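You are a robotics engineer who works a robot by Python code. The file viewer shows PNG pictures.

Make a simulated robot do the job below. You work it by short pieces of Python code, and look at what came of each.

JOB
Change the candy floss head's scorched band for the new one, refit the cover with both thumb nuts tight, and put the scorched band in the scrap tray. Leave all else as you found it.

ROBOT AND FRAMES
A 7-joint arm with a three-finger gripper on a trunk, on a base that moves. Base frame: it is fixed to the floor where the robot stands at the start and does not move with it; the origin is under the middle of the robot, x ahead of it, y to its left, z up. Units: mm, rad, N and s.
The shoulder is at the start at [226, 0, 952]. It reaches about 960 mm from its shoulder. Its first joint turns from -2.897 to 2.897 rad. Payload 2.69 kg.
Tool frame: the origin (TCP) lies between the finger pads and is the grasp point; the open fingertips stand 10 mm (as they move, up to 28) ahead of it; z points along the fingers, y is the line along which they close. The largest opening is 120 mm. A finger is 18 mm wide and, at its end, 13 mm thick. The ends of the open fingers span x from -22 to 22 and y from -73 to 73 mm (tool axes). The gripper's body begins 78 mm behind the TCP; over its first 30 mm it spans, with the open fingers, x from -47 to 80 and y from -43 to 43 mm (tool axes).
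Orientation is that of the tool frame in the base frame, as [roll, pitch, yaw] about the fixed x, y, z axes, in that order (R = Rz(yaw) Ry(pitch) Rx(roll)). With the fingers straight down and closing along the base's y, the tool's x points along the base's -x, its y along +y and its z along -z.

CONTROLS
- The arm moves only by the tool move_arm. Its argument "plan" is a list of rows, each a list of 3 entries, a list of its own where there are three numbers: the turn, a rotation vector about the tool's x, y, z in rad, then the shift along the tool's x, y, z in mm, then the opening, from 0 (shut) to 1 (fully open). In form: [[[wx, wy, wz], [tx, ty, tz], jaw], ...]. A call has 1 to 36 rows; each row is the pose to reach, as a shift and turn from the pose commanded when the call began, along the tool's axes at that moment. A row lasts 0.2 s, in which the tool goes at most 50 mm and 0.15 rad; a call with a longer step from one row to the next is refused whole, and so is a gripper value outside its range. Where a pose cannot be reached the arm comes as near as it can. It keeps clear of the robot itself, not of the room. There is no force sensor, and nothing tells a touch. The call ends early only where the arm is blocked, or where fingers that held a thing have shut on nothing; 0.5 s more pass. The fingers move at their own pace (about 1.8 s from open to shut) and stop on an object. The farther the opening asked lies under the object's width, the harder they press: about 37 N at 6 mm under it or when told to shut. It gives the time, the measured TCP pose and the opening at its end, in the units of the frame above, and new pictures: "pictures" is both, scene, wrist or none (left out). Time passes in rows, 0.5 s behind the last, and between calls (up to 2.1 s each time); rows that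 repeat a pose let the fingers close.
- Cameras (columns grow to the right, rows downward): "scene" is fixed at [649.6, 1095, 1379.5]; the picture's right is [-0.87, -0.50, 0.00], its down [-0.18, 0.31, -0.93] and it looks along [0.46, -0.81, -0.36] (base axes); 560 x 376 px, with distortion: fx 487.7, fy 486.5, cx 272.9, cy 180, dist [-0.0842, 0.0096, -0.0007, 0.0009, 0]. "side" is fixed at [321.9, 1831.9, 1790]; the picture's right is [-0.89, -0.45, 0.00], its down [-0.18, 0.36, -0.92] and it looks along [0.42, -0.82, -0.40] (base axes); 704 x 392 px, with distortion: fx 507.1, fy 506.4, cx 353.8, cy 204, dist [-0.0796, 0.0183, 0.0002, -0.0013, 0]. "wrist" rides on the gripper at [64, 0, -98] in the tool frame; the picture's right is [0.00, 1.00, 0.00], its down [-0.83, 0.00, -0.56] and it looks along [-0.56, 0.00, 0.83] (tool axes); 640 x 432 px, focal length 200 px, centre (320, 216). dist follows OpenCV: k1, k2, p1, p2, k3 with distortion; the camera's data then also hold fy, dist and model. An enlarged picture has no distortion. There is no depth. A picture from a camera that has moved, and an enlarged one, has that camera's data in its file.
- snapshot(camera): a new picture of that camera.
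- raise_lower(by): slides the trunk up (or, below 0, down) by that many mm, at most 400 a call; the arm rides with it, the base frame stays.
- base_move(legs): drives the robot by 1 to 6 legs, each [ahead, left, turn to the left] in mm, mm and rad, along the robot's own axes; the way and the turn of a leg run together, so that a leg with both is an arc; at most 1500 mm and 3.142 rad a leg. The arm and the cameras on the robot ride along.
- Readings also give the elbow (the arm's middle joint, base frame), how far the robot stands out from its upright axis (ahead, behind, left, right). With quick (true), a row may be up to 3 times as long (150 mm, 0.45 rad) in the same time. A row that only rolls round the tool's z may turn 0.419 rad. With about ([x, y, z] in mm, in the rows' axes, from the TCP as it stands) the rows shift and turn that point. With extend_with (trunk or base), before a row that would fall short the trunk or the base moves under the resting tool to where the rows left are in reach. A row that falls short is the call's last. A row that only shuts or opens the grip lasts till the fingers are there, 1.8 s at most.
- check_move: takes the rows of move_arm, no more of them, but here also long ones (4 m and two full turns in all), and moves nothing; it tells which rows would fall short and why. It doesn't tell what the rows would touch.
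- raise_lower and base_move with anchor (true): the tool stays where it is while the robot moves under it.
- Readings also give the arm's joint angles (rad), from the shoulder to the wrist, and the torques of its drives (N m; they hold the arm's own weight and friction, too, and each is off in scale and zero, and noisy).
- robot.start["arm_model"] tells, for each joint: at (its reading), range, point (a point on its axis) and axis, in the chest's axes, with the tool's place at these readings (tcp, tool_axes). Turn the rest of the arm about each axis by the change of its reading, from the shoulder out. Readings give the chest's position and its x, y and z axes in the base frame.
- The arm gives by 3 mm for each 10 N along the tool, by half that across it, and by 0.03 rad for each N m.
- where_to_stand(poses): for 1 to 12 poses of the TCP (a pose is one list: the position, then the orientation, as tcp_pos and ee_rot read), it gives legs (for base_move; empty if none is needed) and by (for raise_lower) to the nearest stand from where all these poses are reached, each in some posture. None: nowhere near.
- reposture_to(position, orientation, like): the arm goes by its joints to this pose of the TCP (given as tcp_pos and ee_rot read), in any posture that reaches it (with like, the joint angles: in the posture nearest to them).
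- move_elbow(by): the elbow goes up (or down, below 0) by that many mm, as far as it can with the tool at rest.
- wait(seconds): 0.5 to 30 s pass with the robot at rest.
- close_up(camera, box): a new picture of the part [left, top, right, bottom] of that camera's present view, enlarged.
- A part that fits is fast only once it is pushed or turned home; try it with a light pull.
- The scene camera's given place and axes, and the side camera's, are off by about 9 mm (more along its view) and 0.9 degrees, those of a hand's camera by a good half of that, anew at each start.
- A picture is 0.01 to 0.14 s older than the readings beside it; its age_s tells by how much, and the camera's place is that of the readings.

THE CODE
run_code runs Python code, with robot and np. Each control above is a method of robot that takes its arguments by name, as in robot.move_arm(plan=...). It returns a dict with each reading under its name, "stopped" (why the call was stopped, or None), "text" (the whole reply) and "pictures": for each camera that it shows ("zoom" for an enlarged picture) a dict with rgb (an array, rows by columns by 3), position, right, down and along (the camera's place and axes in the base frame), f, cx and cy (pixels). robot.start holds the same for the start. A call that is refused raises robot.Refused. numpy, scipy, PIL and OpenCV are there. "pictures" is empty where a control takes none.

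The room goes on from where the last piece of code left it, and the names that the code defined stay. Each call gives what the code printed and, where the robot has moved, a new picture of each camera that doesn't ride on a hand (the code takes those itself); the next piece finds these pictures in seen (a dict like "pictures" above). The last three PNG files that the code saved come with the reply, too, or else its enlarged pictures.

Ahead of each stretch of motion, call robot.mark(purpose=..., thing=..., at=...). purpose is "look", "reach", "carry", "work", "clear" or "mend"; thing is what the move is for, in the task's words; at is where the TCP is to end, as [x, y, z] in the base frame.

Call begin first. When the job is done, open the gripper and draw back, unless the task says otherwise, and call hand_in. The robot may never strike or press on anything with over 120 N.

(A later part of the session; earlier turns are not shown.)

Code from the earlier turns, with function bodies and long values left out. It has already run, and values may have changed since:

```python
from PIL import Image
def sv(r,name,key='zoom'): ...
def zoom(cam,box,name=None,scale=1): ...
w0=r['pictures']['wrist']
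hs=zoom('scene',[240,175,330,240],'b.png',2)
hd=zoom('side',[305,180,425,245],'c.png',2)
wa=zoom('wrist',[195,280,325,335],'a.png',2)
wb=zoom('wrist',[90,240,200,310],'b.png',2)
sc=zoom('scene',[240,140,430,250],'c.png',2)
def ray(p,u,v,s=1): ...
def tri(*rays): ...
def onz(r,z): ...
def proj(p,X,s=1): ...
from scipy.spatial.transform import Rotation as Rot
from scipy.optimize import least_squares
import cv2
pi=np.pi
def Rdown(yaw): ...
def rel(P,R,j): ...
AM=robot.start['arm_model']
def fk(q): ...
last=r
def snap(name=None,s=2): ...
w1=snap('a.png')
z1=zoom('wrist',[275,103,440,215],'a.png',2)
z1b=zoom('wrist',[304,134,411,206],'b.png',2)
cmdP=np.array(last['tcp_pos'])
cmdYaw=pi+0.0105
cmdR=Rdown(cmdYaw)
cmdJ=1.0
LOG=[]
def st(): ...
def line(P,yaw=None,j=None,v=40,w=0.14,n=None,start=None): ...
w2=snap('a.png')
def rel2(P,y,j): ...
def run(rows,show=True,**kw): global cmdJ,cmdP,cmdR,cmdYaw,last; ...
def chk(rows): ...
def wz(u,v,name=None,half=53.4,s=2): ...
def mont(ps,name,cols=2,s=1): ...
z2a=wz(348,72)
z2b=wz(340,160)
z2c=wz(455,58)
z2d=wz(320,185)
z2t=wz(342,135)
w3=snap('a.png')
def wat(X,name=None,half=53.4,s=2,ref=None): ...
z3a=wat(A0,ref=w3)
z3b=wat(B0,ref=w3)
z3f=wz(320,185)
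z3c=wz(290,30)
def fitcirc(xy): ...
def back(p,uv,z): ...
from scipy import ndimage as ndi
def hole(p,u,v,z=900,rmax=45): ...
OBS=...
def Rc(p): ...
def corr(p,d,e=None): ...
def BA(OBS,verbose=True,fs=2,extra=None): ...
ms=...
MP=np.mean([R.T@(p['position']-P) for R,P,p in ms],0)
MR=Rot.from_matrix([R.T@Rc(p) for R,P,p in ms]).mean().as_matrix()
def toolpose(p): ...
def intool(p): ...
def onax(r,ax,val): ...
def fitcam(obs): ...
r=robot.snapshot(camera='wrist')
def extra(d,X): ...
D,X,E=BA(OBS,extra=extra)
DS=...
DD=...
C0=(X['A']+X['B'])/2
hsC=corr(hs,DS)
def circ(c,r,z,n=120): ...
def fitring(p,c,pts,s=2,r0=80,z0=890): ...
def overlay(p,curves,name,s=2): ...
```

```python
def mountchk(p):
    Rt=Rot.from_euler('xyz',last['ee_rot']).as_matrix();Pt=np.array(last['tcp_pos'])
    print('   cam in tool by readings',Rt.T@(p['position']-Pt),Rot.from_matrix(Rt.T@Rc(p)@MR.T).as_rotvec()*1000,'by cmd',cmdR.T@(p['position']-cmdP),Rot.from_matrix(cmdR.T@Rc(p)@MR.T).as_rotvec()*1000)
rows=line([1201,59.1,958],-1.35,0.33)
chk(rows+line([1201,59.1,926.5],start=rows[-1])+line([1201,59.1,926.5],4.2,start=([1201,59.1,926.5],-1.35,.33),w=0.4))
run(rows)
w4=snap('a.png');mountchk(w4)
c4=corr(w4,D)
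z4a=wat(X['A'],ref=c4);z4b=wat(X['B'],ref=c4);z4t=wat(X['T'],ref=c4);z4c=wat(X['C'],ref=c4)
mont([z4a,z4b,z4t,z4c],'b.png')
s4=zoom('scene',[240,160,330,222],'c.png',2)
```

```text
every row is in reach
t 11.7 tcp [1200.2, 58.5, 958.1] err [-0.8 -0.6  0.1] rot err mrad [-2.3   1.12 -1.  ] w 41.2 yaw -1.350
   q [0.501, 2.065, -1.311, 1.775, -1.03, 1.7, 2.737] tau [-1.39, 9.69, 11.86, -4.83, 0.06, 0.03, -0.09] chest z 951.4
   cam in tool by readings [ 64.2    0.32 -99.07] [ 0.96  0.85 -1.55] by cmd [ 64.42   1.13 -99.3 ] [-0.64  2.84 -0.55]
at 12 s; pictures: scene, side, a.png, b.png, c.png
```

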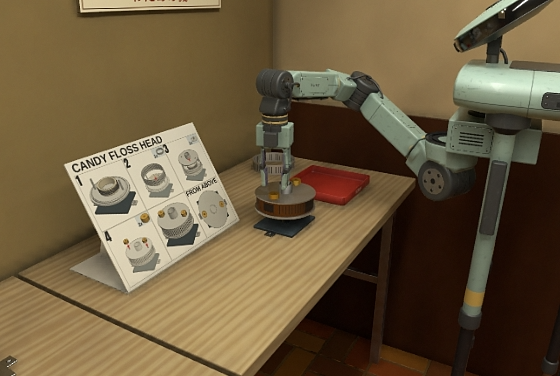

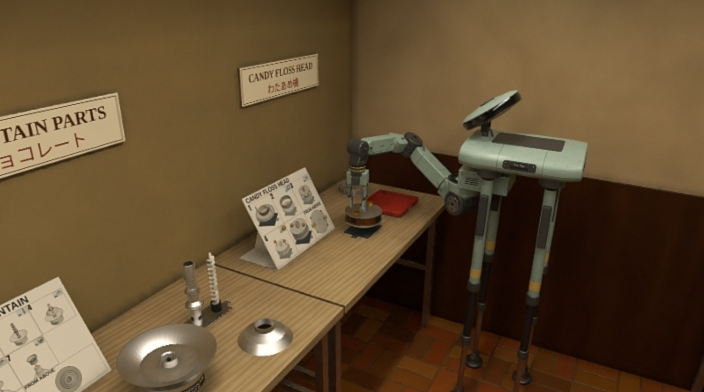

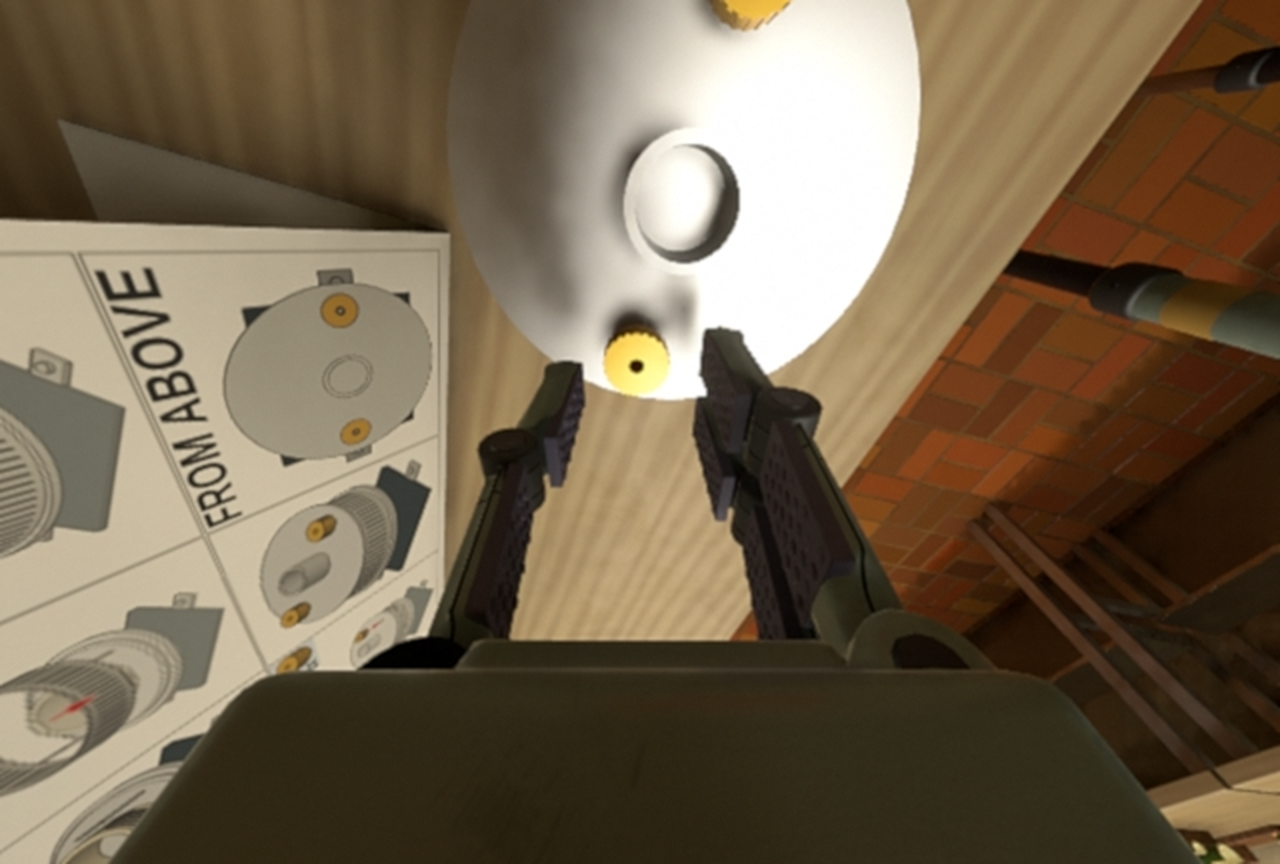

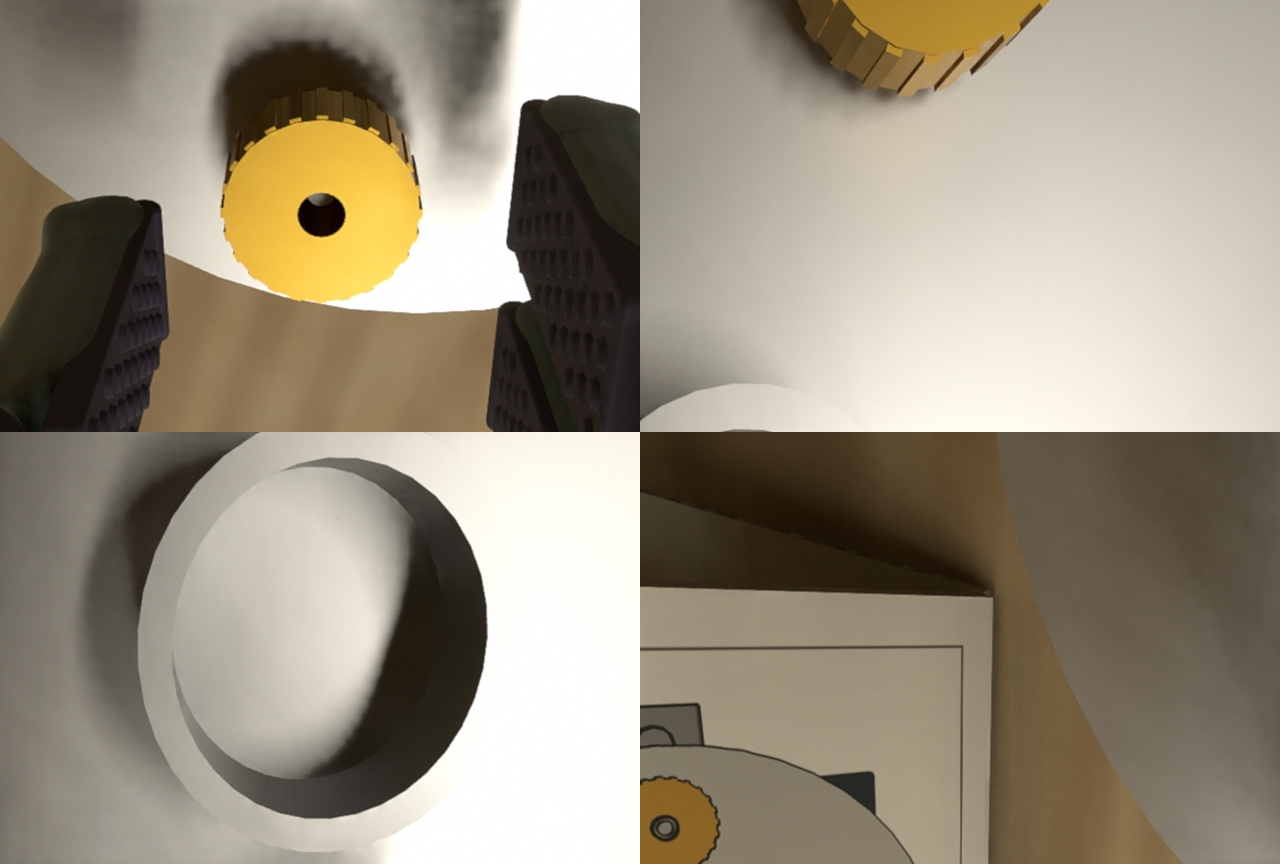

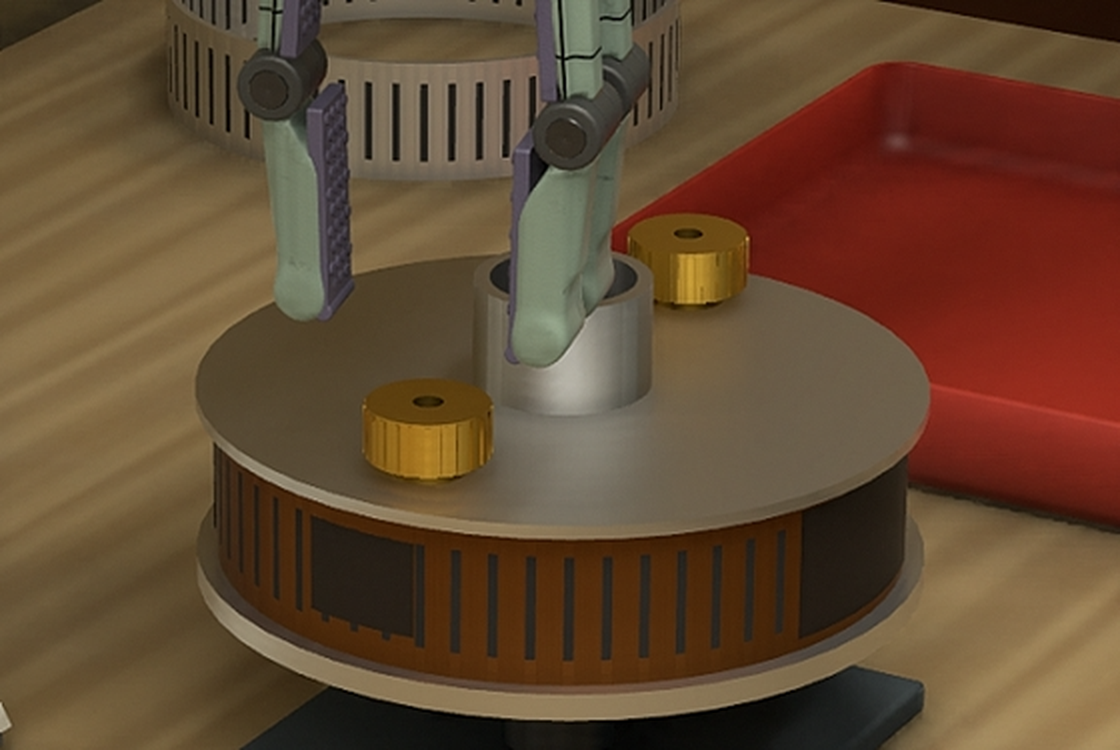

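```python
uv,r_,sd=hole(z4a,321,214,z=911,rmax=40);print(uv,r_,sd)
OBS+=[('A',4,z4a,tuple(uv),1),('C',4,z4c,(322.5,214.5),1)]
D,X,E=BA(OBS,extra=extra)
s4c=corr(s4,DS)
P,R=toolpose(w4);print(P)
w=41.2
for nm,tl,uv in (('thumb',[-9,-w/2,28],(326,320)),('finger',[-22,w/2,28],(507,362))):
    Xw=P+R@tl;print(nm,proj(s4c,Xw,2),uv,tri(ray(s4c,*uv,2),(Xw,np.array([0,0,1.]))),Xw)
ims=[overlay(corr(z4a,D),[circ(X['A'],13.75,911),circ(X['A'],13.75,898.5)],None,1),overlay(corr(z4t,D),[circ(C0,19.7,919.5),circ(C0,16,919.5),circ(C0,16,895)],None,1),overlay(corr(w4,D),[circ(C0,81.5,895)],None,1),overlay(corr(z1,D),[circ(C0,81.5,895),circ(C0,81.5,850)],None,1)]
mont(ims,'a.png')
```

```text
[321.42 215.21] 3.106984395604473 0.02406641791279284
d [ -2.29  -2.03  -3.94  -6.33  15.21 -14.27  -0.05] +- [0.43 0.51 1.36 2.79 2.06 3.18 1.9 ] cost 6.316433046000982
A [1200.89   59.1   910.53] [0.28 0.37 1.13]
B [1198.14  -59.74  910.56] [0.32 0.38 1.14]
C [1315.95   60.11  812.78] [1.06 0.6  2.6 ]
K [ 968.62 -541.46  798.92] [2.95 3.85 3.88]
P [1139.67  -68.23  804.89] [1.25 0.94 4.65]
Q [1187.04  -91.54  801.63] [1.72 1.06 5.04]
T [1199.87   -0.05  917.76] [0.42 0.32 1.51]
res [ 0.1  0.2  0.7 -0.5 -0.   0.3 -0.4  0.1 -0.4  0.2  0.4 -0.5 -0.6  0.1
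 -0.2 -0.  -0.  -0.   0.  -0.   0.   0.  -0.3 -0.1  0.2  0.1  0.1  0.
 -0.1 -0.   0.1 -0.1  0.2  0.1  0.  -0.1 -0.1  0.1]
0 [-0.42 -0.8  -0.86  0.2   0.59 -0.66]
1 [-0.06  0.18 -0.01  0.54  0.19  0.09]
2 [-0.14 -0.2  -0.02 -0.51  0.42 -0.19]
3 [ 0.18  0.01  0.04  0.01 -0.33  0.24]
4 [ 0.02  0.01  0.    0.07 -0.08  0.04]
[1199.09   57.75  957.64]
thumb [335.47 322.17] (326, 320) (array([1218.08,   71.46,  930.1 ]), [1.0, 1.0]) [1217.21   70.97  929.61]
finger [507.74 364.51] (507, 362) (array([1174.23,   74.65,  930.15]), [0.1, 0.1]) [1174.16   74.61  929.59]
at 12 s; pictures: a.png
```

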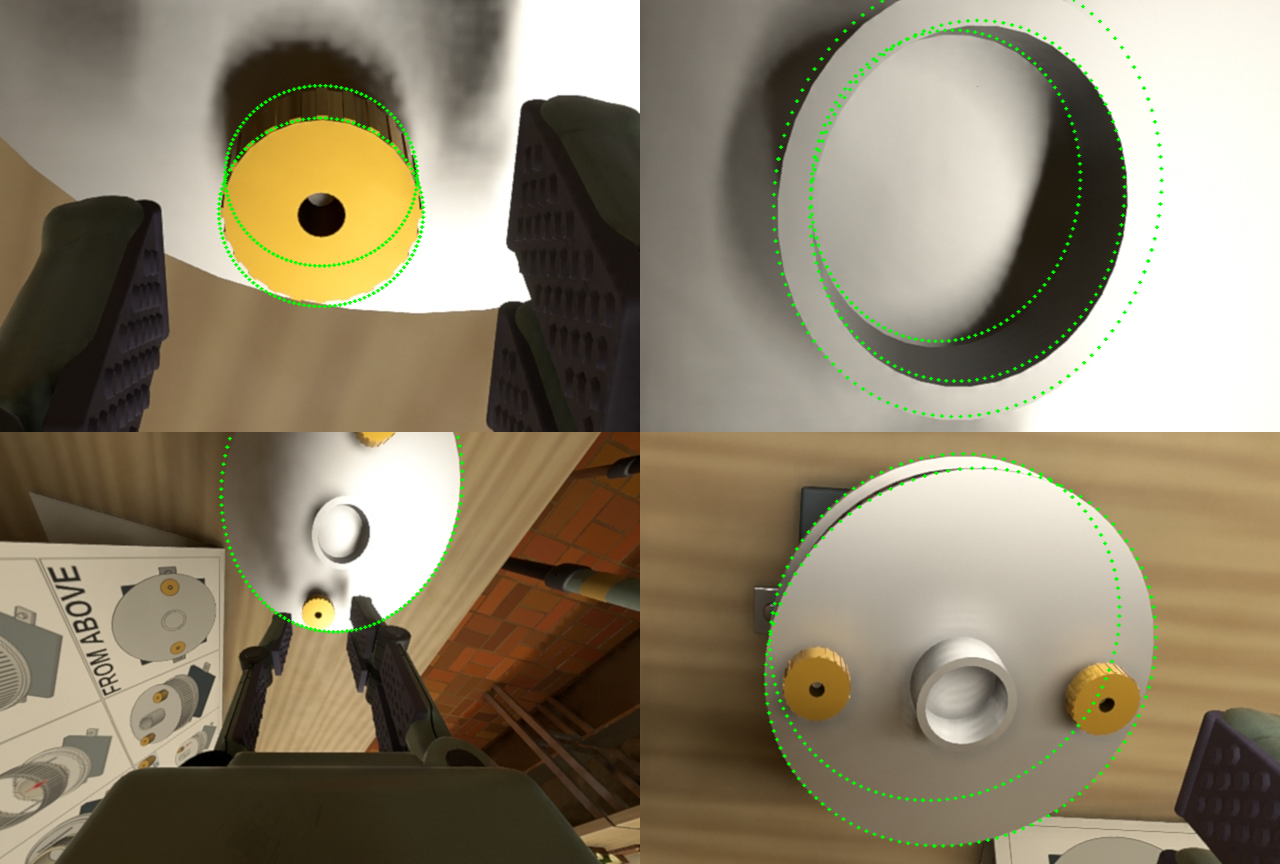

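```python
MP=np.array([64.0,-0.6,-99.4])
A=X['A'].copy();B=X['B'].copy();C0=(A+B)/2
def tz(Xt,name=None,half=53.4,s=2):
    "zoom on a tool-frame point"
    q=intool(dict(f=199.9,cx=320,cy=216));u,v=proj(q,Xt);return wz(u,v,name,half,s)
def nutface(q,zt,c0=(0,0),r=3.1):
    "hole centre on plane z=zt in the frame of q, by rectified radial edges"
    im=q['rgb'].astype(float);g=im[...,0]-im[...,2]
    c=np.array(c0,float)
    for it in range(3):
        rs=np.arange(0,8 if it==0 else 5.5,0.03);pts=[]
        for a in np.linspace(0,2*pi,72,endpoint=False):
            Pp=np.stack([c[0]+rs*np.cos(a),c[1]+rs*np.sin(a),np.full(len(rs),zt)],1);uv=proj(q,Pp)
            val=ndi.map_coordinates(g,[uv[:,1]-.5,uv[:,0]-.5],order=1)
            ref=np.median(val[-20:]);idx=np.where(val<0.55*ref)[0]
            if len(idx): pts.append(Pp[idx[-1],:2])
        cc,sd=fitcirc(pts);c=cc[:2]
    return cc,round(sd,3)
run(line([1202.1,60.0,926.3],j=0.30,v=16))
z5=tz([0,0,16],'a.png');mountchk(z5)
P,R=toolpose(z5);print(P,R.T@(A-P))
print(nutface(intool(z5),(R.T@(A-P))[2]),nutface(corr(z5,D),A[2],A[:2]))
s5=zoom('scene',[240,160,330,222],'b.png',2)
```

```text
t 12.6 tcp [1204.1, 59.3, 927.0] err [ 2.  -0.7  0.7] rot err mrad [-5.45  1.42  3.99] w 36.0 yaw -1.350
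   q [0.499, 2.033, -1.358, 1.817, -1.07, 1.649, 2.745] tau [-1.15, 9.77, 12.18, -4.74, 0.09, -0.02, -0.11] chest z 951.4
   cam in tool by readings [ 63.81   0.17 -99.08] [ 2.16 -2.23  2.18] by cmd [  64.43   -2.14 -100.1 ] [-0.42  2.77 -1.81]
[1203.6    59.61  926.82] [-0.15  2.75 16.3 ]
(array([0.09, 1.2 , 3.08]), np.float64(0.041)) (array([1202.46,   59.21,    3.08]), np.float64(0.04))
at 13 s; pictures: scene, side, a.png, b.png
```

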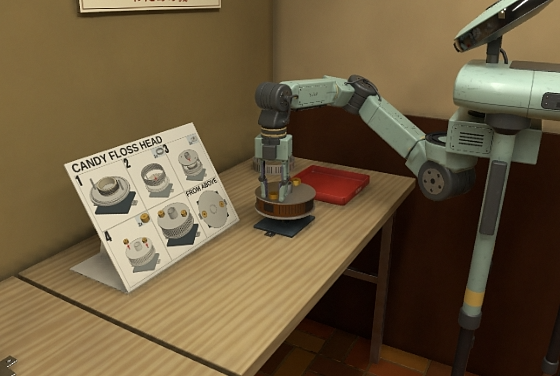

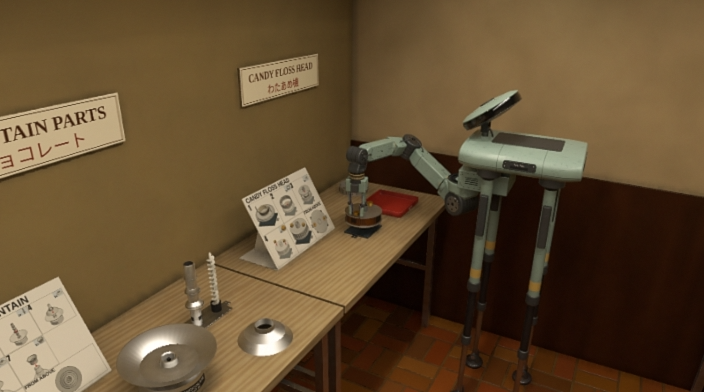

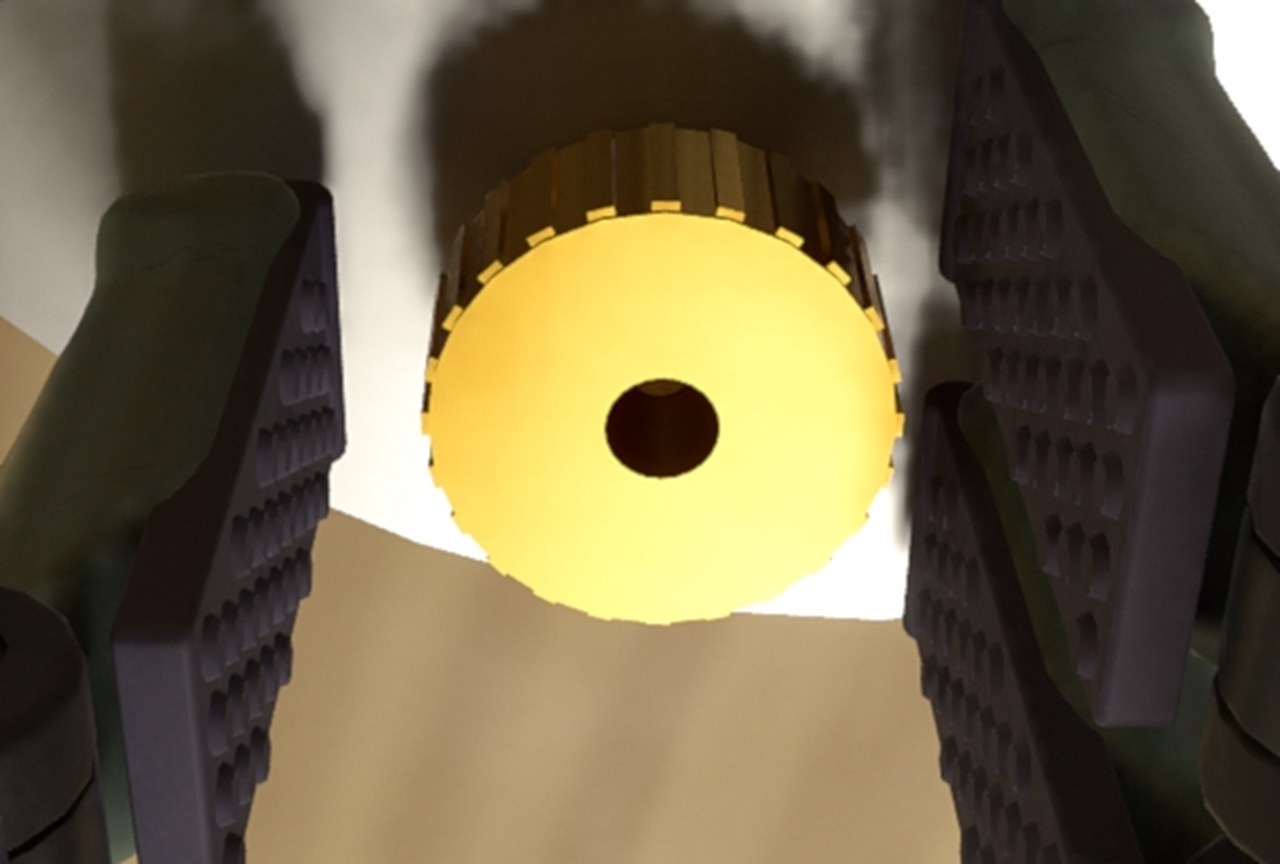

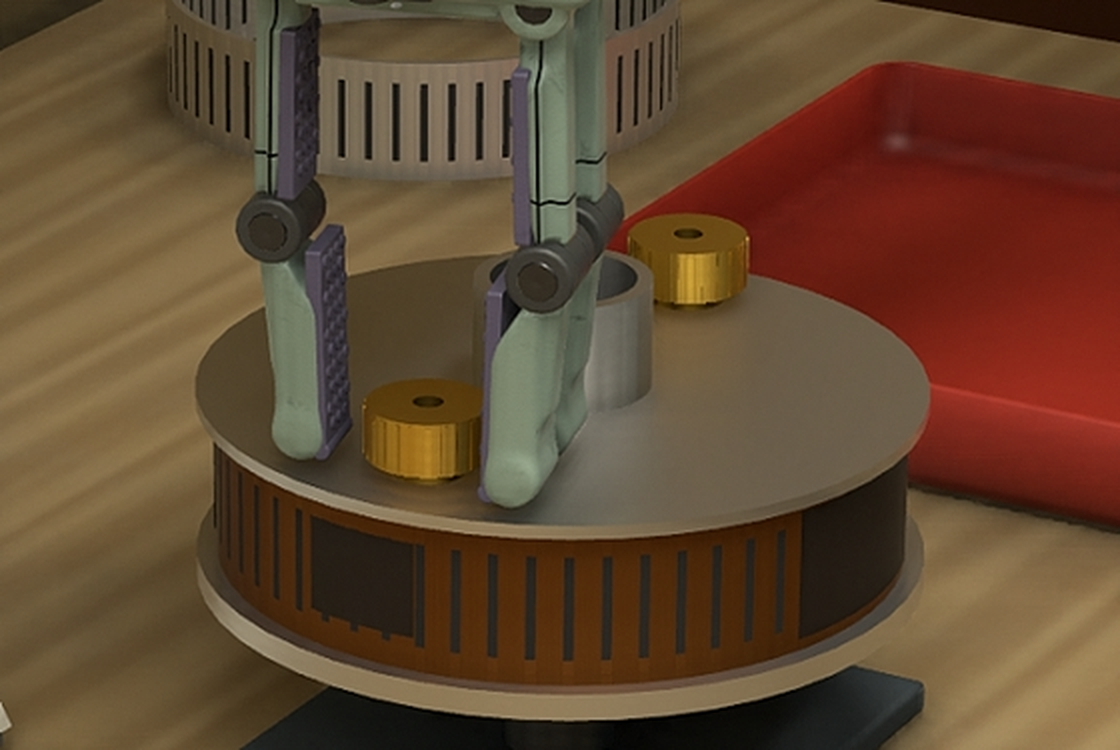

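```python
gA=cmdP+cmdR@np.array([0.1,1.2,0]);print(gA)
robot.mark(purpose='work',thing='first thumb nut',at=gA.tolist())
run([(gA,cmdYaw,0.30),(gA,cmdYaw,0.14)])
z6=tz([0,0,16]);print(nutface(intool(z6),16));s6=zoom('scene',[240,160,330,222])
try:
    run(line(gA+[0,0,0.7],cmdYaw+2.92,w=0.4))
except robot.Refused as e:
    print(e);run(line(gA,cmdYaw+2.92,w=0.4))
z7=tz([0,0,16]);print(nutface(intool(z7),16));s7=zoom('scene',[240,160,330,222],'b.png',2)
mont([z6,z7],'a.png')
```

```text
[1200.95   59.64  926.3 ]
t 14.0 tcp [1202.2, 58.8, 925.8] err [ 1.25 -0.84 -0.5 ] rot err mrad [-1.11  0.36 -2.  ] w 25.7 yaw -1.350
   q [0.504, 2.033, -1.358, 1.824, -1.068, 1.644, 2.751] tau [-1.76, 10.21, 12.15, -4.91, 0.05, 0.26, -0.13] chest z 951.4
(array([0.14, 0.08, 3.11]), np.float64(0.032))
t 16.3 tcp [1201.5, 59.3, 925.9] err [ 0.55 -0.34 -1.1 ] rot err mrad [ 1.   -0.59  4.  ] w 25.6 yaw 1.570
   q [0.457, 1.862, -1.237, 1.829, -1.194, 1.803, -0.098] tau [-1.3, 10.52, 13.19, -3.43, 0.56, 1.12, -0.1] chest z 952.4
(array([ 1.64, -0.17,  3.13]), np.float64(0.278))
at 16 s; pictures: scene, side, b.png, a.png
```

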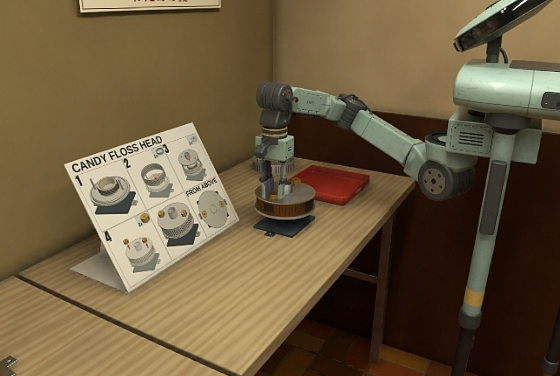

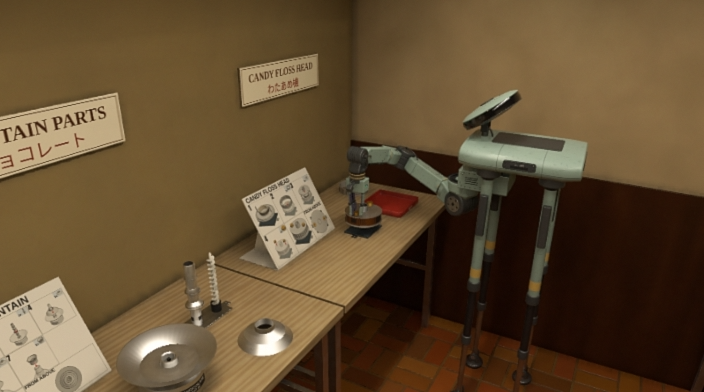

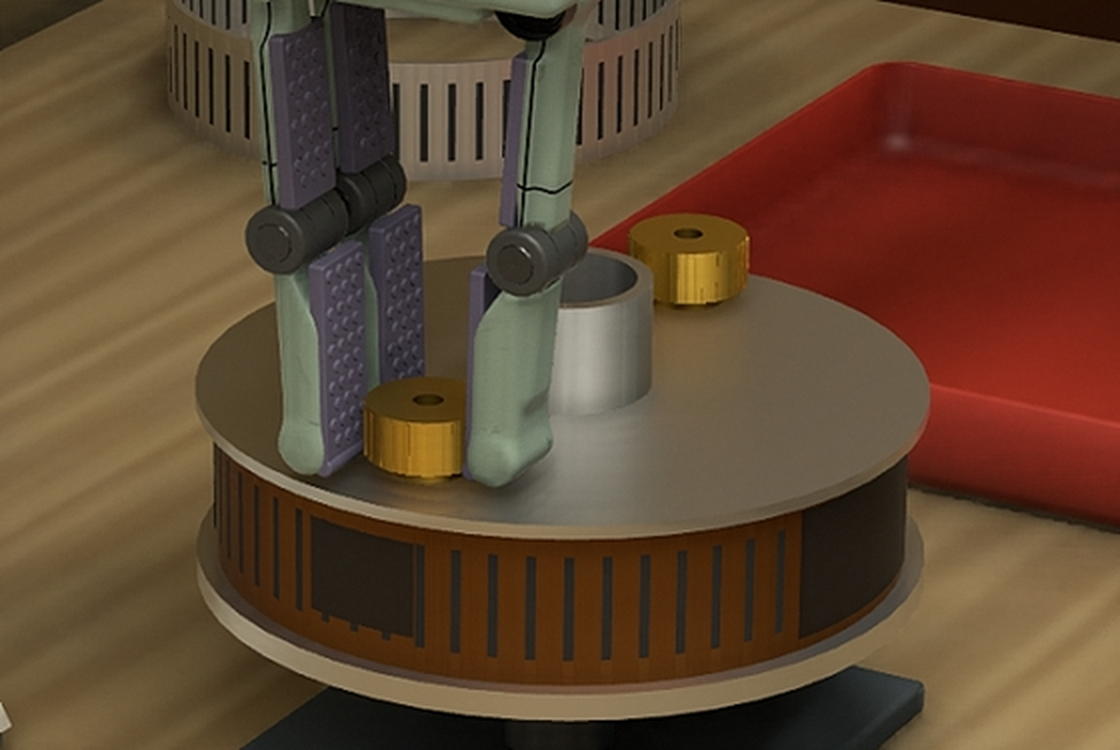

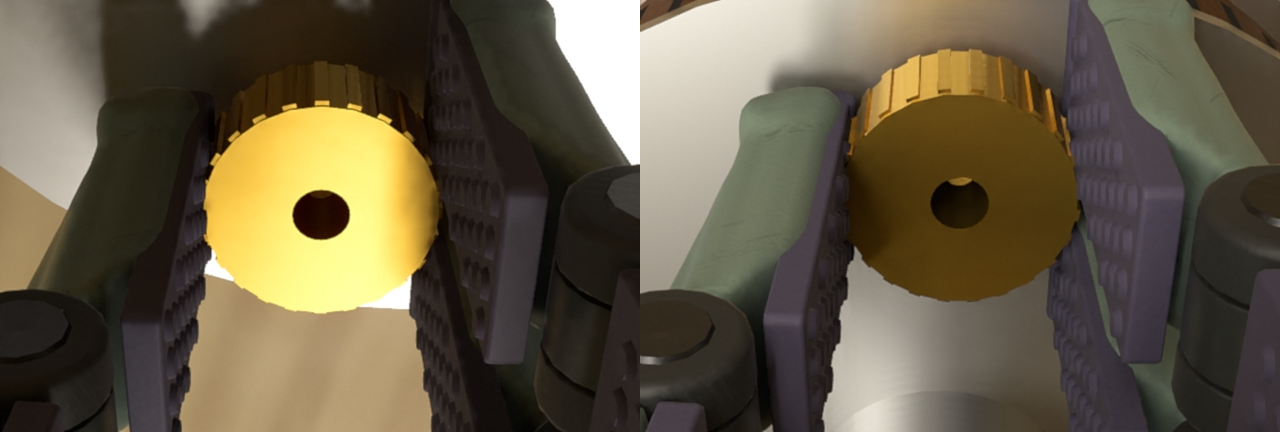

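```python
def darkc(p,u,v,hw=11,hh=6):
    g=p['rgb'].astype(float)[...,0];u=int(round(u));v=int(round(v))
    w=g[v-hh:v+hh+1,u-hw:u+hw+1];ref=np.percentile(w,70);m=np.clip(ref*0.9-w,0,ref*0.2)
    yy,xx=np.mgrid[v-hh:v+hh+1,u-hw:u+hw+1];return np.array([(m*xx).sum()/m.sum()+.5,(m*yy).sum()/m.sum()+.5])
for s_ in (s4,s5,s6,s7):
    uv=darkc(s_,214,200);print(uv,tri(ray(corr(s_,DS),*uv),(A,np.array([0,0,1.]))),darkc(s_,344,117))
print(last['elbow'])
crop=lambda p,b,s=6:cv2.resize(p['rgb'][b[1]:b[3],b[0]:b[2]],None,fx=s,fy=s,interpolation=cv2.INTER_CUBIC)
mont([crop(s_,(165,180,265,250)) for s_ in (s4,s5,s6,s7)],'a.png')
```

```text
[214.02 200.88] (array([1201.05,   59.19,  910.53]), [0.2, 0.2]) [344.24 116.86]
[214.03 200.89] (array([1201.05,   59.19,  910.52]), [0.2, 0.2]) [344.22 116.85]
[214.02 200.89] (array([1201.05,   59.19,  910.52]), [0.2, 0.2]) [344.21 116.86]
[214.01 199.99] (array([1201.05,   59.19,  910.94]), [0.2, 0.2]) [344.28 116.85]
[1138.7, -282.2, 1070.0]
at 16 s; pictures: a.png
```

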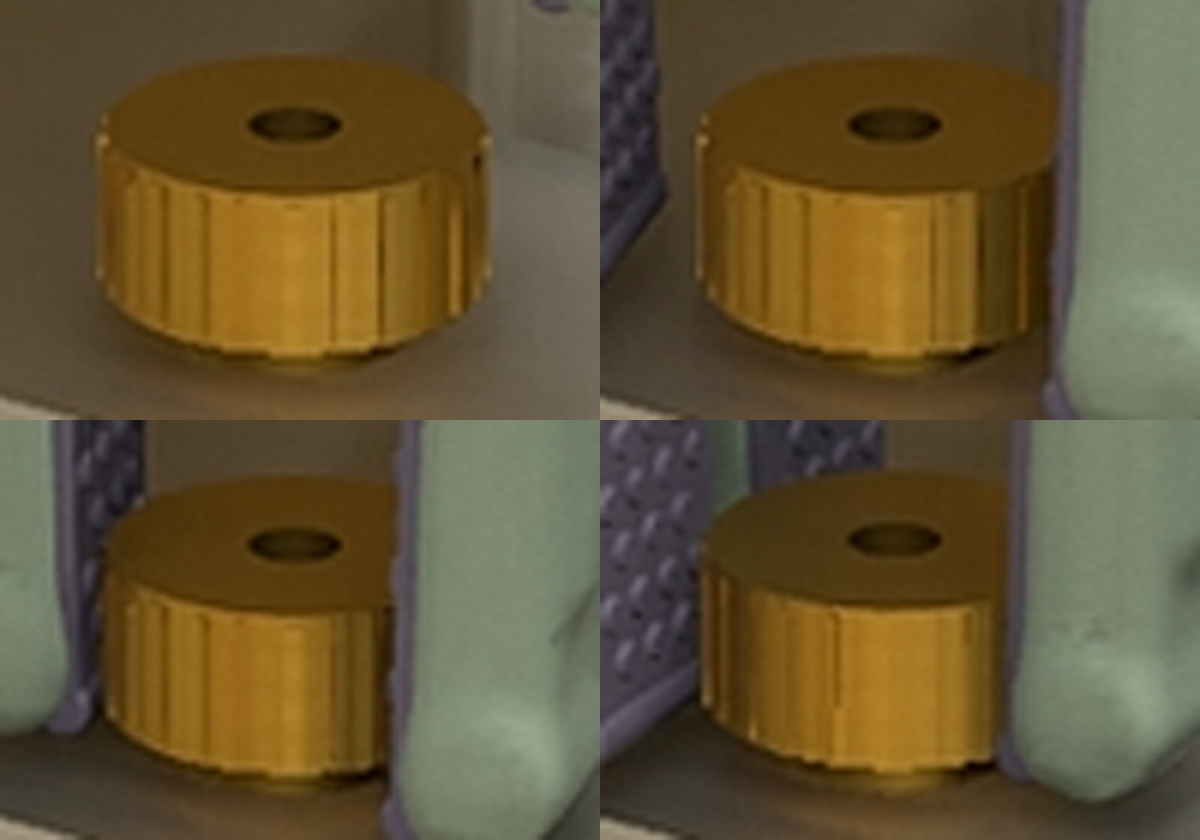

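```python
print('stud tip',tri(ray(corr(z2a,D,E[2]),315.5,219.5),(A,np.array([0,0,1.]))),tri(ray(corr(z3a,D,E[3]),336.5,300.5),(A,np.array([0,0,1.]))))
def jac(q,l):
    R=np.eye(3);t=np.zeros(3);pts=[];ax=[]
    for i in range(7):
        a=np.array(AM['axis'][i]);a=a/np.linalg.norm(a);p=np.array(AM['point'][i])
        pts.append(R@p+t);ax.append(R@a)
        Ri=Rot.from_rotvec(a*(q[i]-AM['at'][i])).as_matrix()
        t=R@(p-Ri@p)+t;R=R@Ri
    tip=R@np.array(AM['tcp'])+t+np.array([0,0,-22]);Rch=np.array(l['chest axes']).T
    return np.array([Rch@np.cross(a,tip-p)/1000 for a,p in zip(ax,pts)]),[Rch@p/1000 for p in pts],[Rch@a for a in ax],Rch@(tip+[0,0,22])+l['chest position']
def side(l=None):
    l=l or last;J,_,_,tp=jac(l['joint angles'],l);tau=np.array(l['joint torques'])
    return -np.linalg.solve(J[4:6,:2],tau[4:6]),tp
for L in LOG: print(side(L[3]),L[0])
```

```text
stud tip (array([1200.89,   59.12,  903.83]), [0.0, 0.0]) (array([1200.89,   59.09,  903.41]), [0.0, 0.0])
(array([-0.25,  0.28]), array([1174.82,  -15.25, 1051.12])) [1175.  -15. 1050.]
(array([-0.3 , -0.06]), array([1199.57,   34.55, 1000.26])) [1200.   35. 1000.]
(array([0.25, 0.07]), array([1200.29,   58.98,  957.77])) [1201.    59.1  958. ]
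(array([ 0.33, -0.14]), array([1203.13,   60.83,  926.89])) [1202.1   60.   926.3]
(array([0.36, 0.96]), array([1201.84,   60.08,  925.72])) [1200.95   59.64  926.3 ]
(array([2.63, 4.12]), array([1201.55,   59.14,  926.64])) [1200.95   59.64  927.  ]
at 16 s; pictures: none, as the robot has not moved
```

```python
SB=[240,160,330,222];DB=[305,180,425,245]
def nutz(N,zg,cam='scene'):
    p=zoom(cam,SB if cam=='scene' else DB);q=corr(p,DS if cam=='scene' else DD)
    u,v=proj(q,[N[0],N[1],zg])
    uv=darkc(p,u,v,9,5);uv=darkc(p,*uv,9,5);x,e=tri(ray(q,*uv),(N,np.array([0,0,1.])))
    return p,round(x[2],2),e[0]
def look(N,zg,name='a.png'):
    zz=tz([0,0,16]);print('in tool',nutface(intool(zz),16),'side N',side()[0])
    p,z,e=nutz(N,zg);print('nut top z',z,e)
    mont([zz,p],name);return zz,p
gA=np.array([1201.15,60.4,926.3])
run(line(gA+[0,0,2.0],4.37,w=0.4))
z8,s8=look(A,911.4);print(last['elbow'])
```

```text
t 18.1 tcp [1201.9, 60.4, 926.4] err [ 0.75  0.   -1.9 ] rot err mrad [ 3.97 -0.78  0.19] w 25.6 yaw 4.370
   q [0.447, 1.843, -1.222, 1.827, -1.211, 1.82, -2.885] tau [0.47, 11.25, 13.91, -3.58, 0.09, 1.7, -0.11] chest z 952.2
in tool (array([ 1.59, -0.1 ,  3.2 ]), np.float64(0.148)) side N [0.92 6.55]
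code23:5: RuntimeWarning: invalid value encountered in scalar divide
  yy,xx=np.mgrid[v-hh:v+hh+1,u-hw:u+hw+1];return np.array([(m*xx).sum()/m.sum()+.5,(m*yy).sum()/m.sum()+.5])
Traceback (most recent call last):
  File "code25", line 14, in <module>
    z8,s8=look(A,911.4);print(last['elbow'])
          ~~~~^^^^^^^^^
  File "code25", line 10, in look
    p,z,e=nutz(N,zg);print('nut top z',z,e)
          ~~~~^^^^^^
  File "code25", line 6, in nutz
    uv=darkc(p,u,v,9,5);uv=darkc(p,*uv,9,5);x,e=tri(ray(q,*uv),(N,np.array([0,0,1.])))
                           ~~~~~^^^^^^^^^^^
  File "code23", line 3, in darkc
    g=p['rgb'].astype(float)[...,0];u=int(round(u));v=int(round(v))
                                          ~~~~~^^^
ValueError: cannot convert float NaN to integer
at 18 s; pictures: scene, side, 071_zoom.png, 072_zoom.png
```

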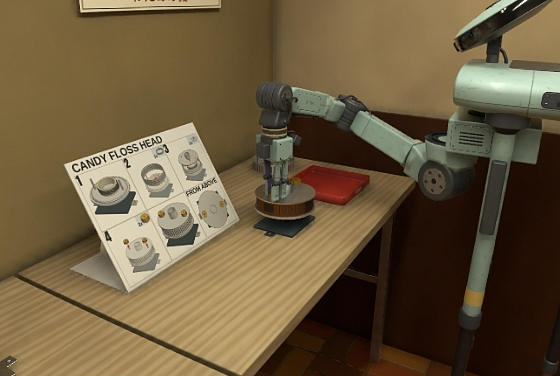

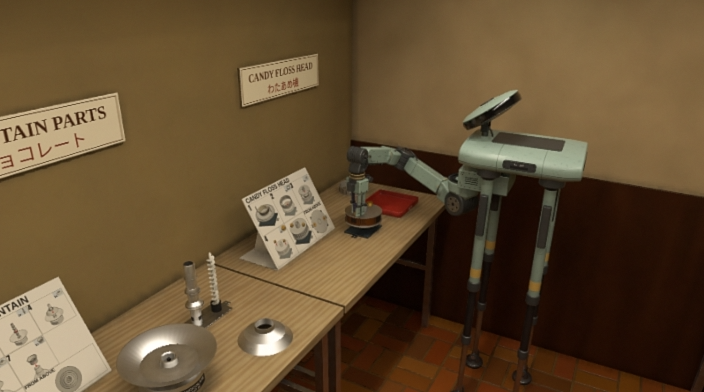

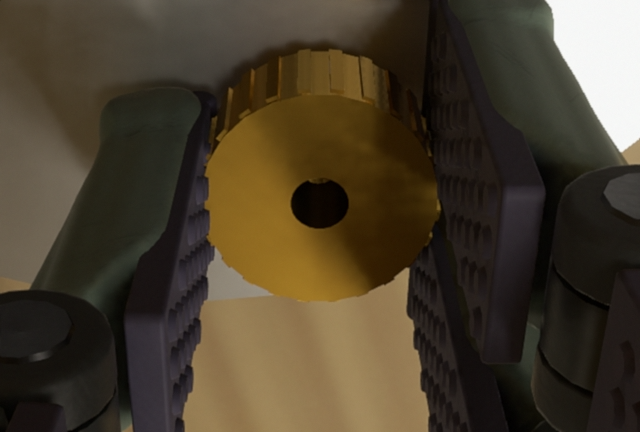

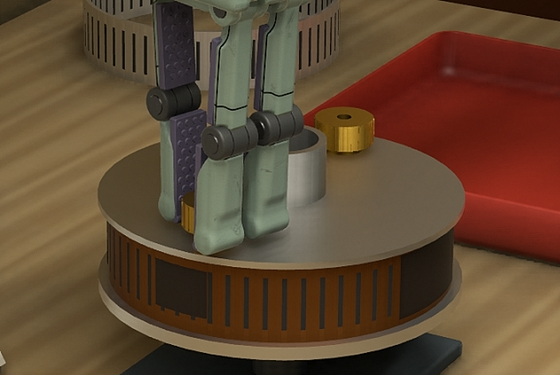

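```python
def nutz(N,zg,cam='scene'):
    p=zoom(cam,SB if cam=='scene' else DB);q=corr(p,DS if cam=='scene' else DD)
    try:
        u,v=proj(q,[N[0],N[1],zg])
        with np.errstate(all='ignore'):
            uv=darkc(p,u,v,9,5);uv=darkc(p,*uv,9,5)
        x,e=tri(ray(q,*uv),(N,np.array([0,0,1.])))
        return p,round(x[2],2),e[0]
    except Exception as ex: return p,None,None
print(side())
gA=np.array([1201.0,59.7,927.0])
JO=0.285;JG=0.14
run([(cmdP,cmdYaw,JO)]+line(gA,1.57,JO,w=0.41,start=(cmdP,cmdYaw,JO)))
z9,s9=look(A,911.4)
```

```text
(array([0.92, 6.55]), array([1202.14,   61.14,  927.03]))
t 20.4 tcp [1200.0, 59.0, 925.9] err [-1.  -0.7 -1.1] rot err mrad [-1.   -1.59 -4.  ] w 34.3 yaw 1.570
   q [0.489, 1.967, -1.309, 1.831, -1.119, 1.705, -0.131] tau [-1.55, 10.29, 12.23, -4.34, 0.1, -0.03, -0.12] chest z 952.4
in tool (array([1.39, 0.24, 3.14]), np.float64(0.197)) side N [ 0.37 -0.17]
nut top z 911.38 0.2
at 20 s; pictures: scene, side, a.png
```

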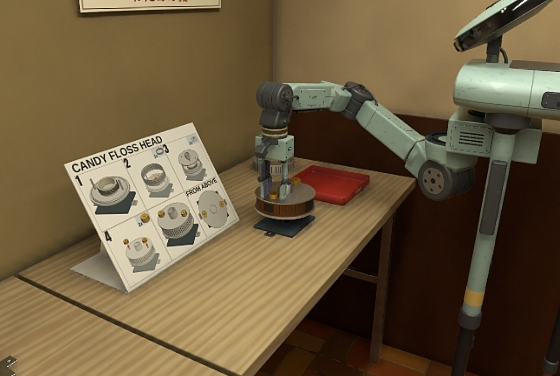

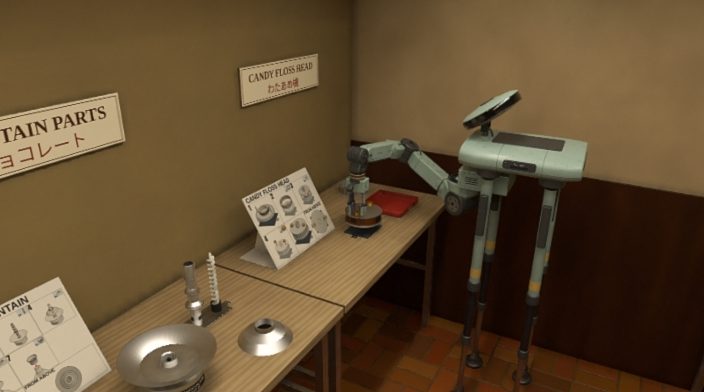

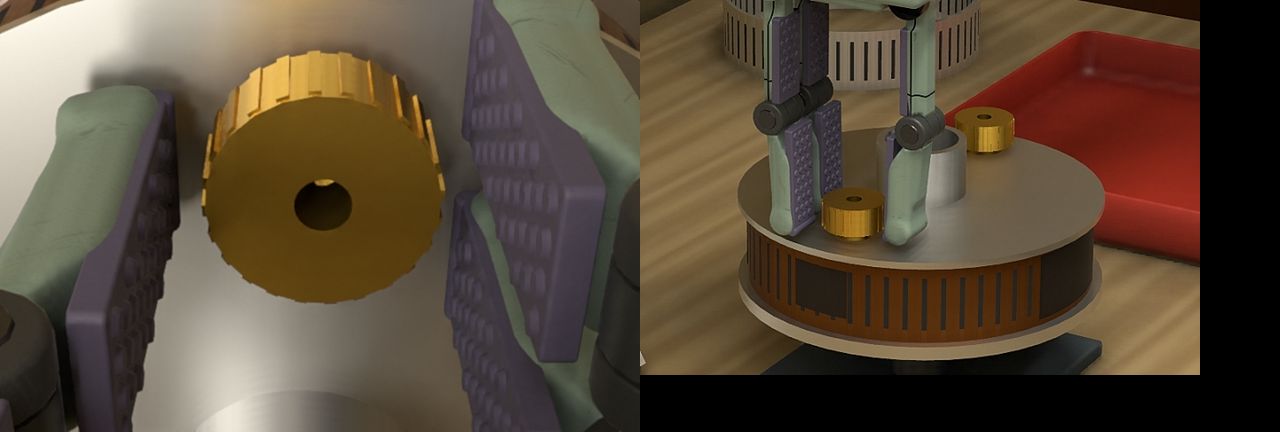

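```python
PITCH=0.945;Y0=-1.45;Y1=4.37
gA=np.array([1201.2,60.35,926.3]);turnA=5.72
def ez(h): return np.array([0,0,float(h)])
def unstroke(g,turn,Y0,Y1,bias=2.5):
    h=turn/2/pi*PITCH;rows=[]
    if cmdJ<0.2: rows+=[(cmdP-ez(bias*0.6),cmdYaw,cmdJ),(cmdP-ez(bias*0.6),cmdYaw,JO)]
    s0=rows[-1] if rows else (cmdP,cmdYaw,cmdJ)
    rows+=line(g+ez(h),Y0,s0[2],w=0.417,start=s0)
    rows+=[(g+ez(h),Y0,JG)]
    rows+=line(g+ez(h+(Y1-Y0)/2/pi*PITCH+bias),Y1,JG,w=0.417,start=rows[-1])
    run(rows);return turn+Y1-Y0
def zerr():
    zz=tz([0,0,16]);zs=np.array([last['tcp_pos'][2],toolpose(zz)[0][2],side()[1][2]])-cmdP[2]
    print('z err',zs,'mean %.2f'%zs.mean());return zs.mean()
turnA=unstroke(gA,turnA,Y0,Y1)
zerr();z10,s10=look(A,912.3)
```

```text
t 26.7 tcp [1202.7, 58.7, 928.5] err [ 1.5  -1.65 -2.04] rot err mrad [ 2.91 -3.78  4.18] w 25.6 yaw 4.370
   q [0.435, 1.815, -1.197, 1.824, -1.23, 1.854, -2.878] tau [-1.67, 11.38, 14.93, -2.59, 0.42, 0.4, -0.06] chest z 951.2
z err [-2.04 -1.88 -2.48] mean -2.13
in tool (array([1.32, 0.63, 3.2 ]), np.float64(0.018)) side N [1.81 1.42]
nut top z None None
at 27 s; pictures: scene, side, a.png
```

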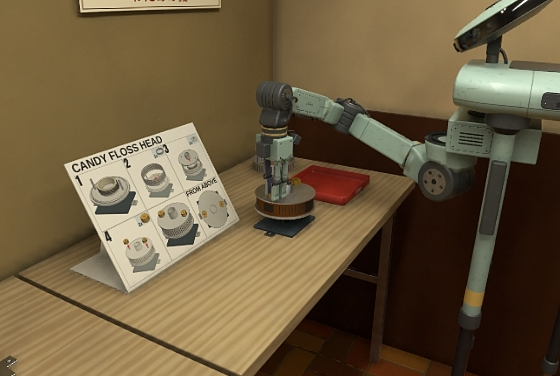

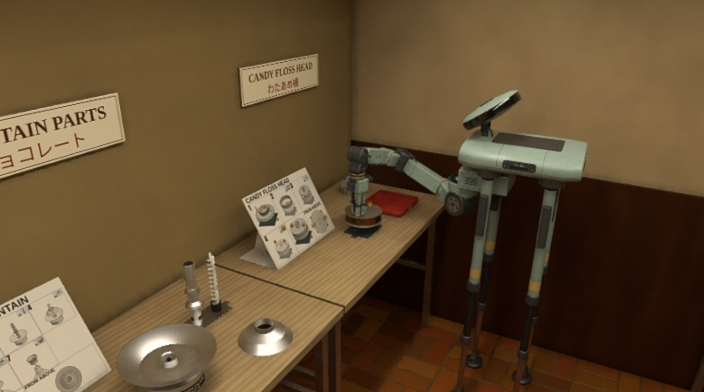

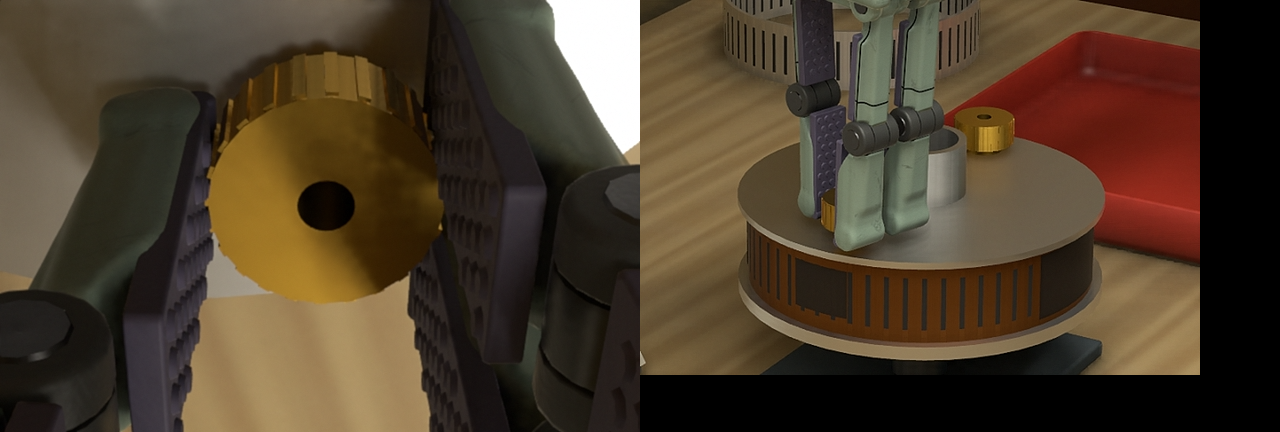

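```python
def goldspan(p,cols=(183,192),rows=(160,245)):
    im=p['rgb'].astype(float)[rows[0]:rows[1],cols[0]:cols[1]];s=(im[...,0]-im[...,2])/(im[...,0]+im[...,2]+1)
    m=np.clip((s-0.35)/0.25,0,1);yy=np.arange(*rows)[:,None]+.5
    return (m*yy).sum()/m.sum(),m.sum()/m.shape[1]
print([goldspan(s_) for s_ in (s4,s7,s8,s9,s10)])
mont([crop(s_,(165,180,265,255)) for s_ in (s8,s10)],'a.png')
```

```text
Traceback (most recent call last):
  File "code28", line 6, in <module>
    print([goldspan(s_) for s_ in (s4,s7,s8,s9,s10)])
                                         ^^
NameError: name 's8' is not defined
at 27 s; pictures: none, as the robot has not moved
```

```python
s8=dict(s10);s8['rgb']=np.array(Image.open('072_zoom.png').convert('RGB'))
print([goldspan(s_) for s_ in (s4,s7,s8,s9,s10)])
mont([crop(s_,(165,180,265,255)) for s_ in (s8,s10)],'a.png')
```

```text
Traceback (most recent call last):
  File "code29", line 2, in <module>
    s8=dict(s10);s8['rgb']=np.array(Image.open('072_zoom.png').convert('RGB'))
                                    ~~~~~~~~~~^^^^^^^^^^^^^^^^
FileNotFoundError: [Errno 2] No such file or directory: '072_zoom.png'
at 27 s; pictures: none, as the robot has not moved
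```

```python
print([goldspan(s_) for s_ in (s4,s7,s9,s10)])
mont([crop(s_,(165,180,265,255)) for s_ in (s9,s10)],'a.png')
```

```text
[(np.float64(215.57296392713508), np.float64(40.82882704502785)), (np.float64(214.99948944266666), np.float64(35.547117006939885)), (np.float64(213.30144629675286), np.float64(36.586047054655374)), (np.float64(211.92988614252508), np.float64(35.636423038116945))]
at 27 s; pictures: a.png
```

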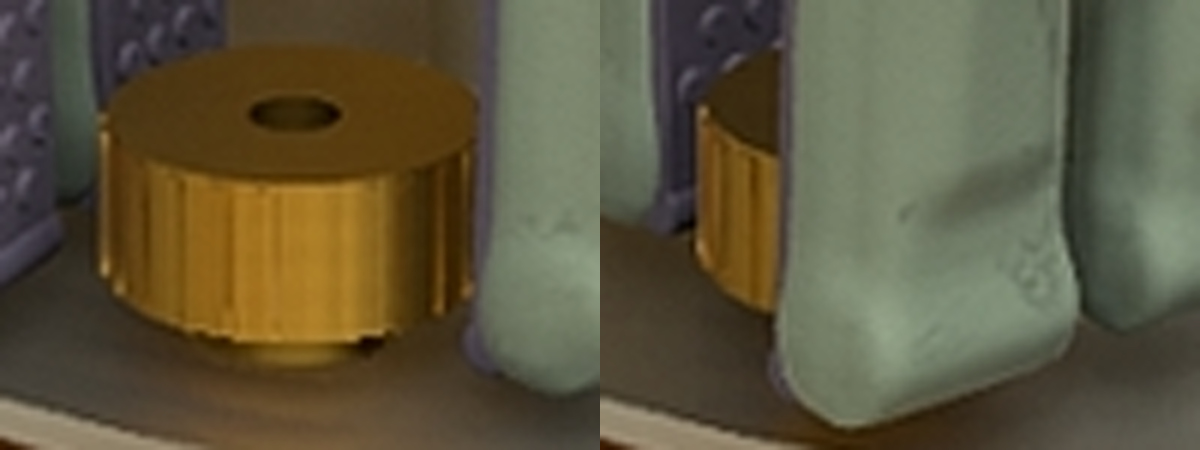

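```python
turnA=unstroke(gA,turnA,Y0,Y1)
zerr();z11,s11=look(A,913.2);print(turnA/2/pi,goldspan(s11))
mont([crop(s_,(165,170,265,255)) for s_ in (s10,s11)],'b.png')
```

```text
t 34.6 tcp [1202.3, 59.5, 928.1] err [ 1.1  -0.85 -3.31] rot err mrad [-2.29  2.51  1.18] w 25.2 yaw 4.370
   q [0.438, 1.831, -1.21, 1.822, -1.216, 1.845, -2.882] tau [-1.7, 11.81, 16.18, -4.58, -0.39, -0.03, -0.13] chest z 951.7
z err [-3.31 -2.59 -3.1 ] mean -3.00
in tool (array([0.19, 0.14, 3.2 ]), np.float64(0.024)) side N [-1.58  0.01]
nut top z None None
2.762929812075303 (np.float64(209.91330772301055), np.float64(36.14613253572178))
at 35 s; pictures: scene, side, a.png, b.png
```

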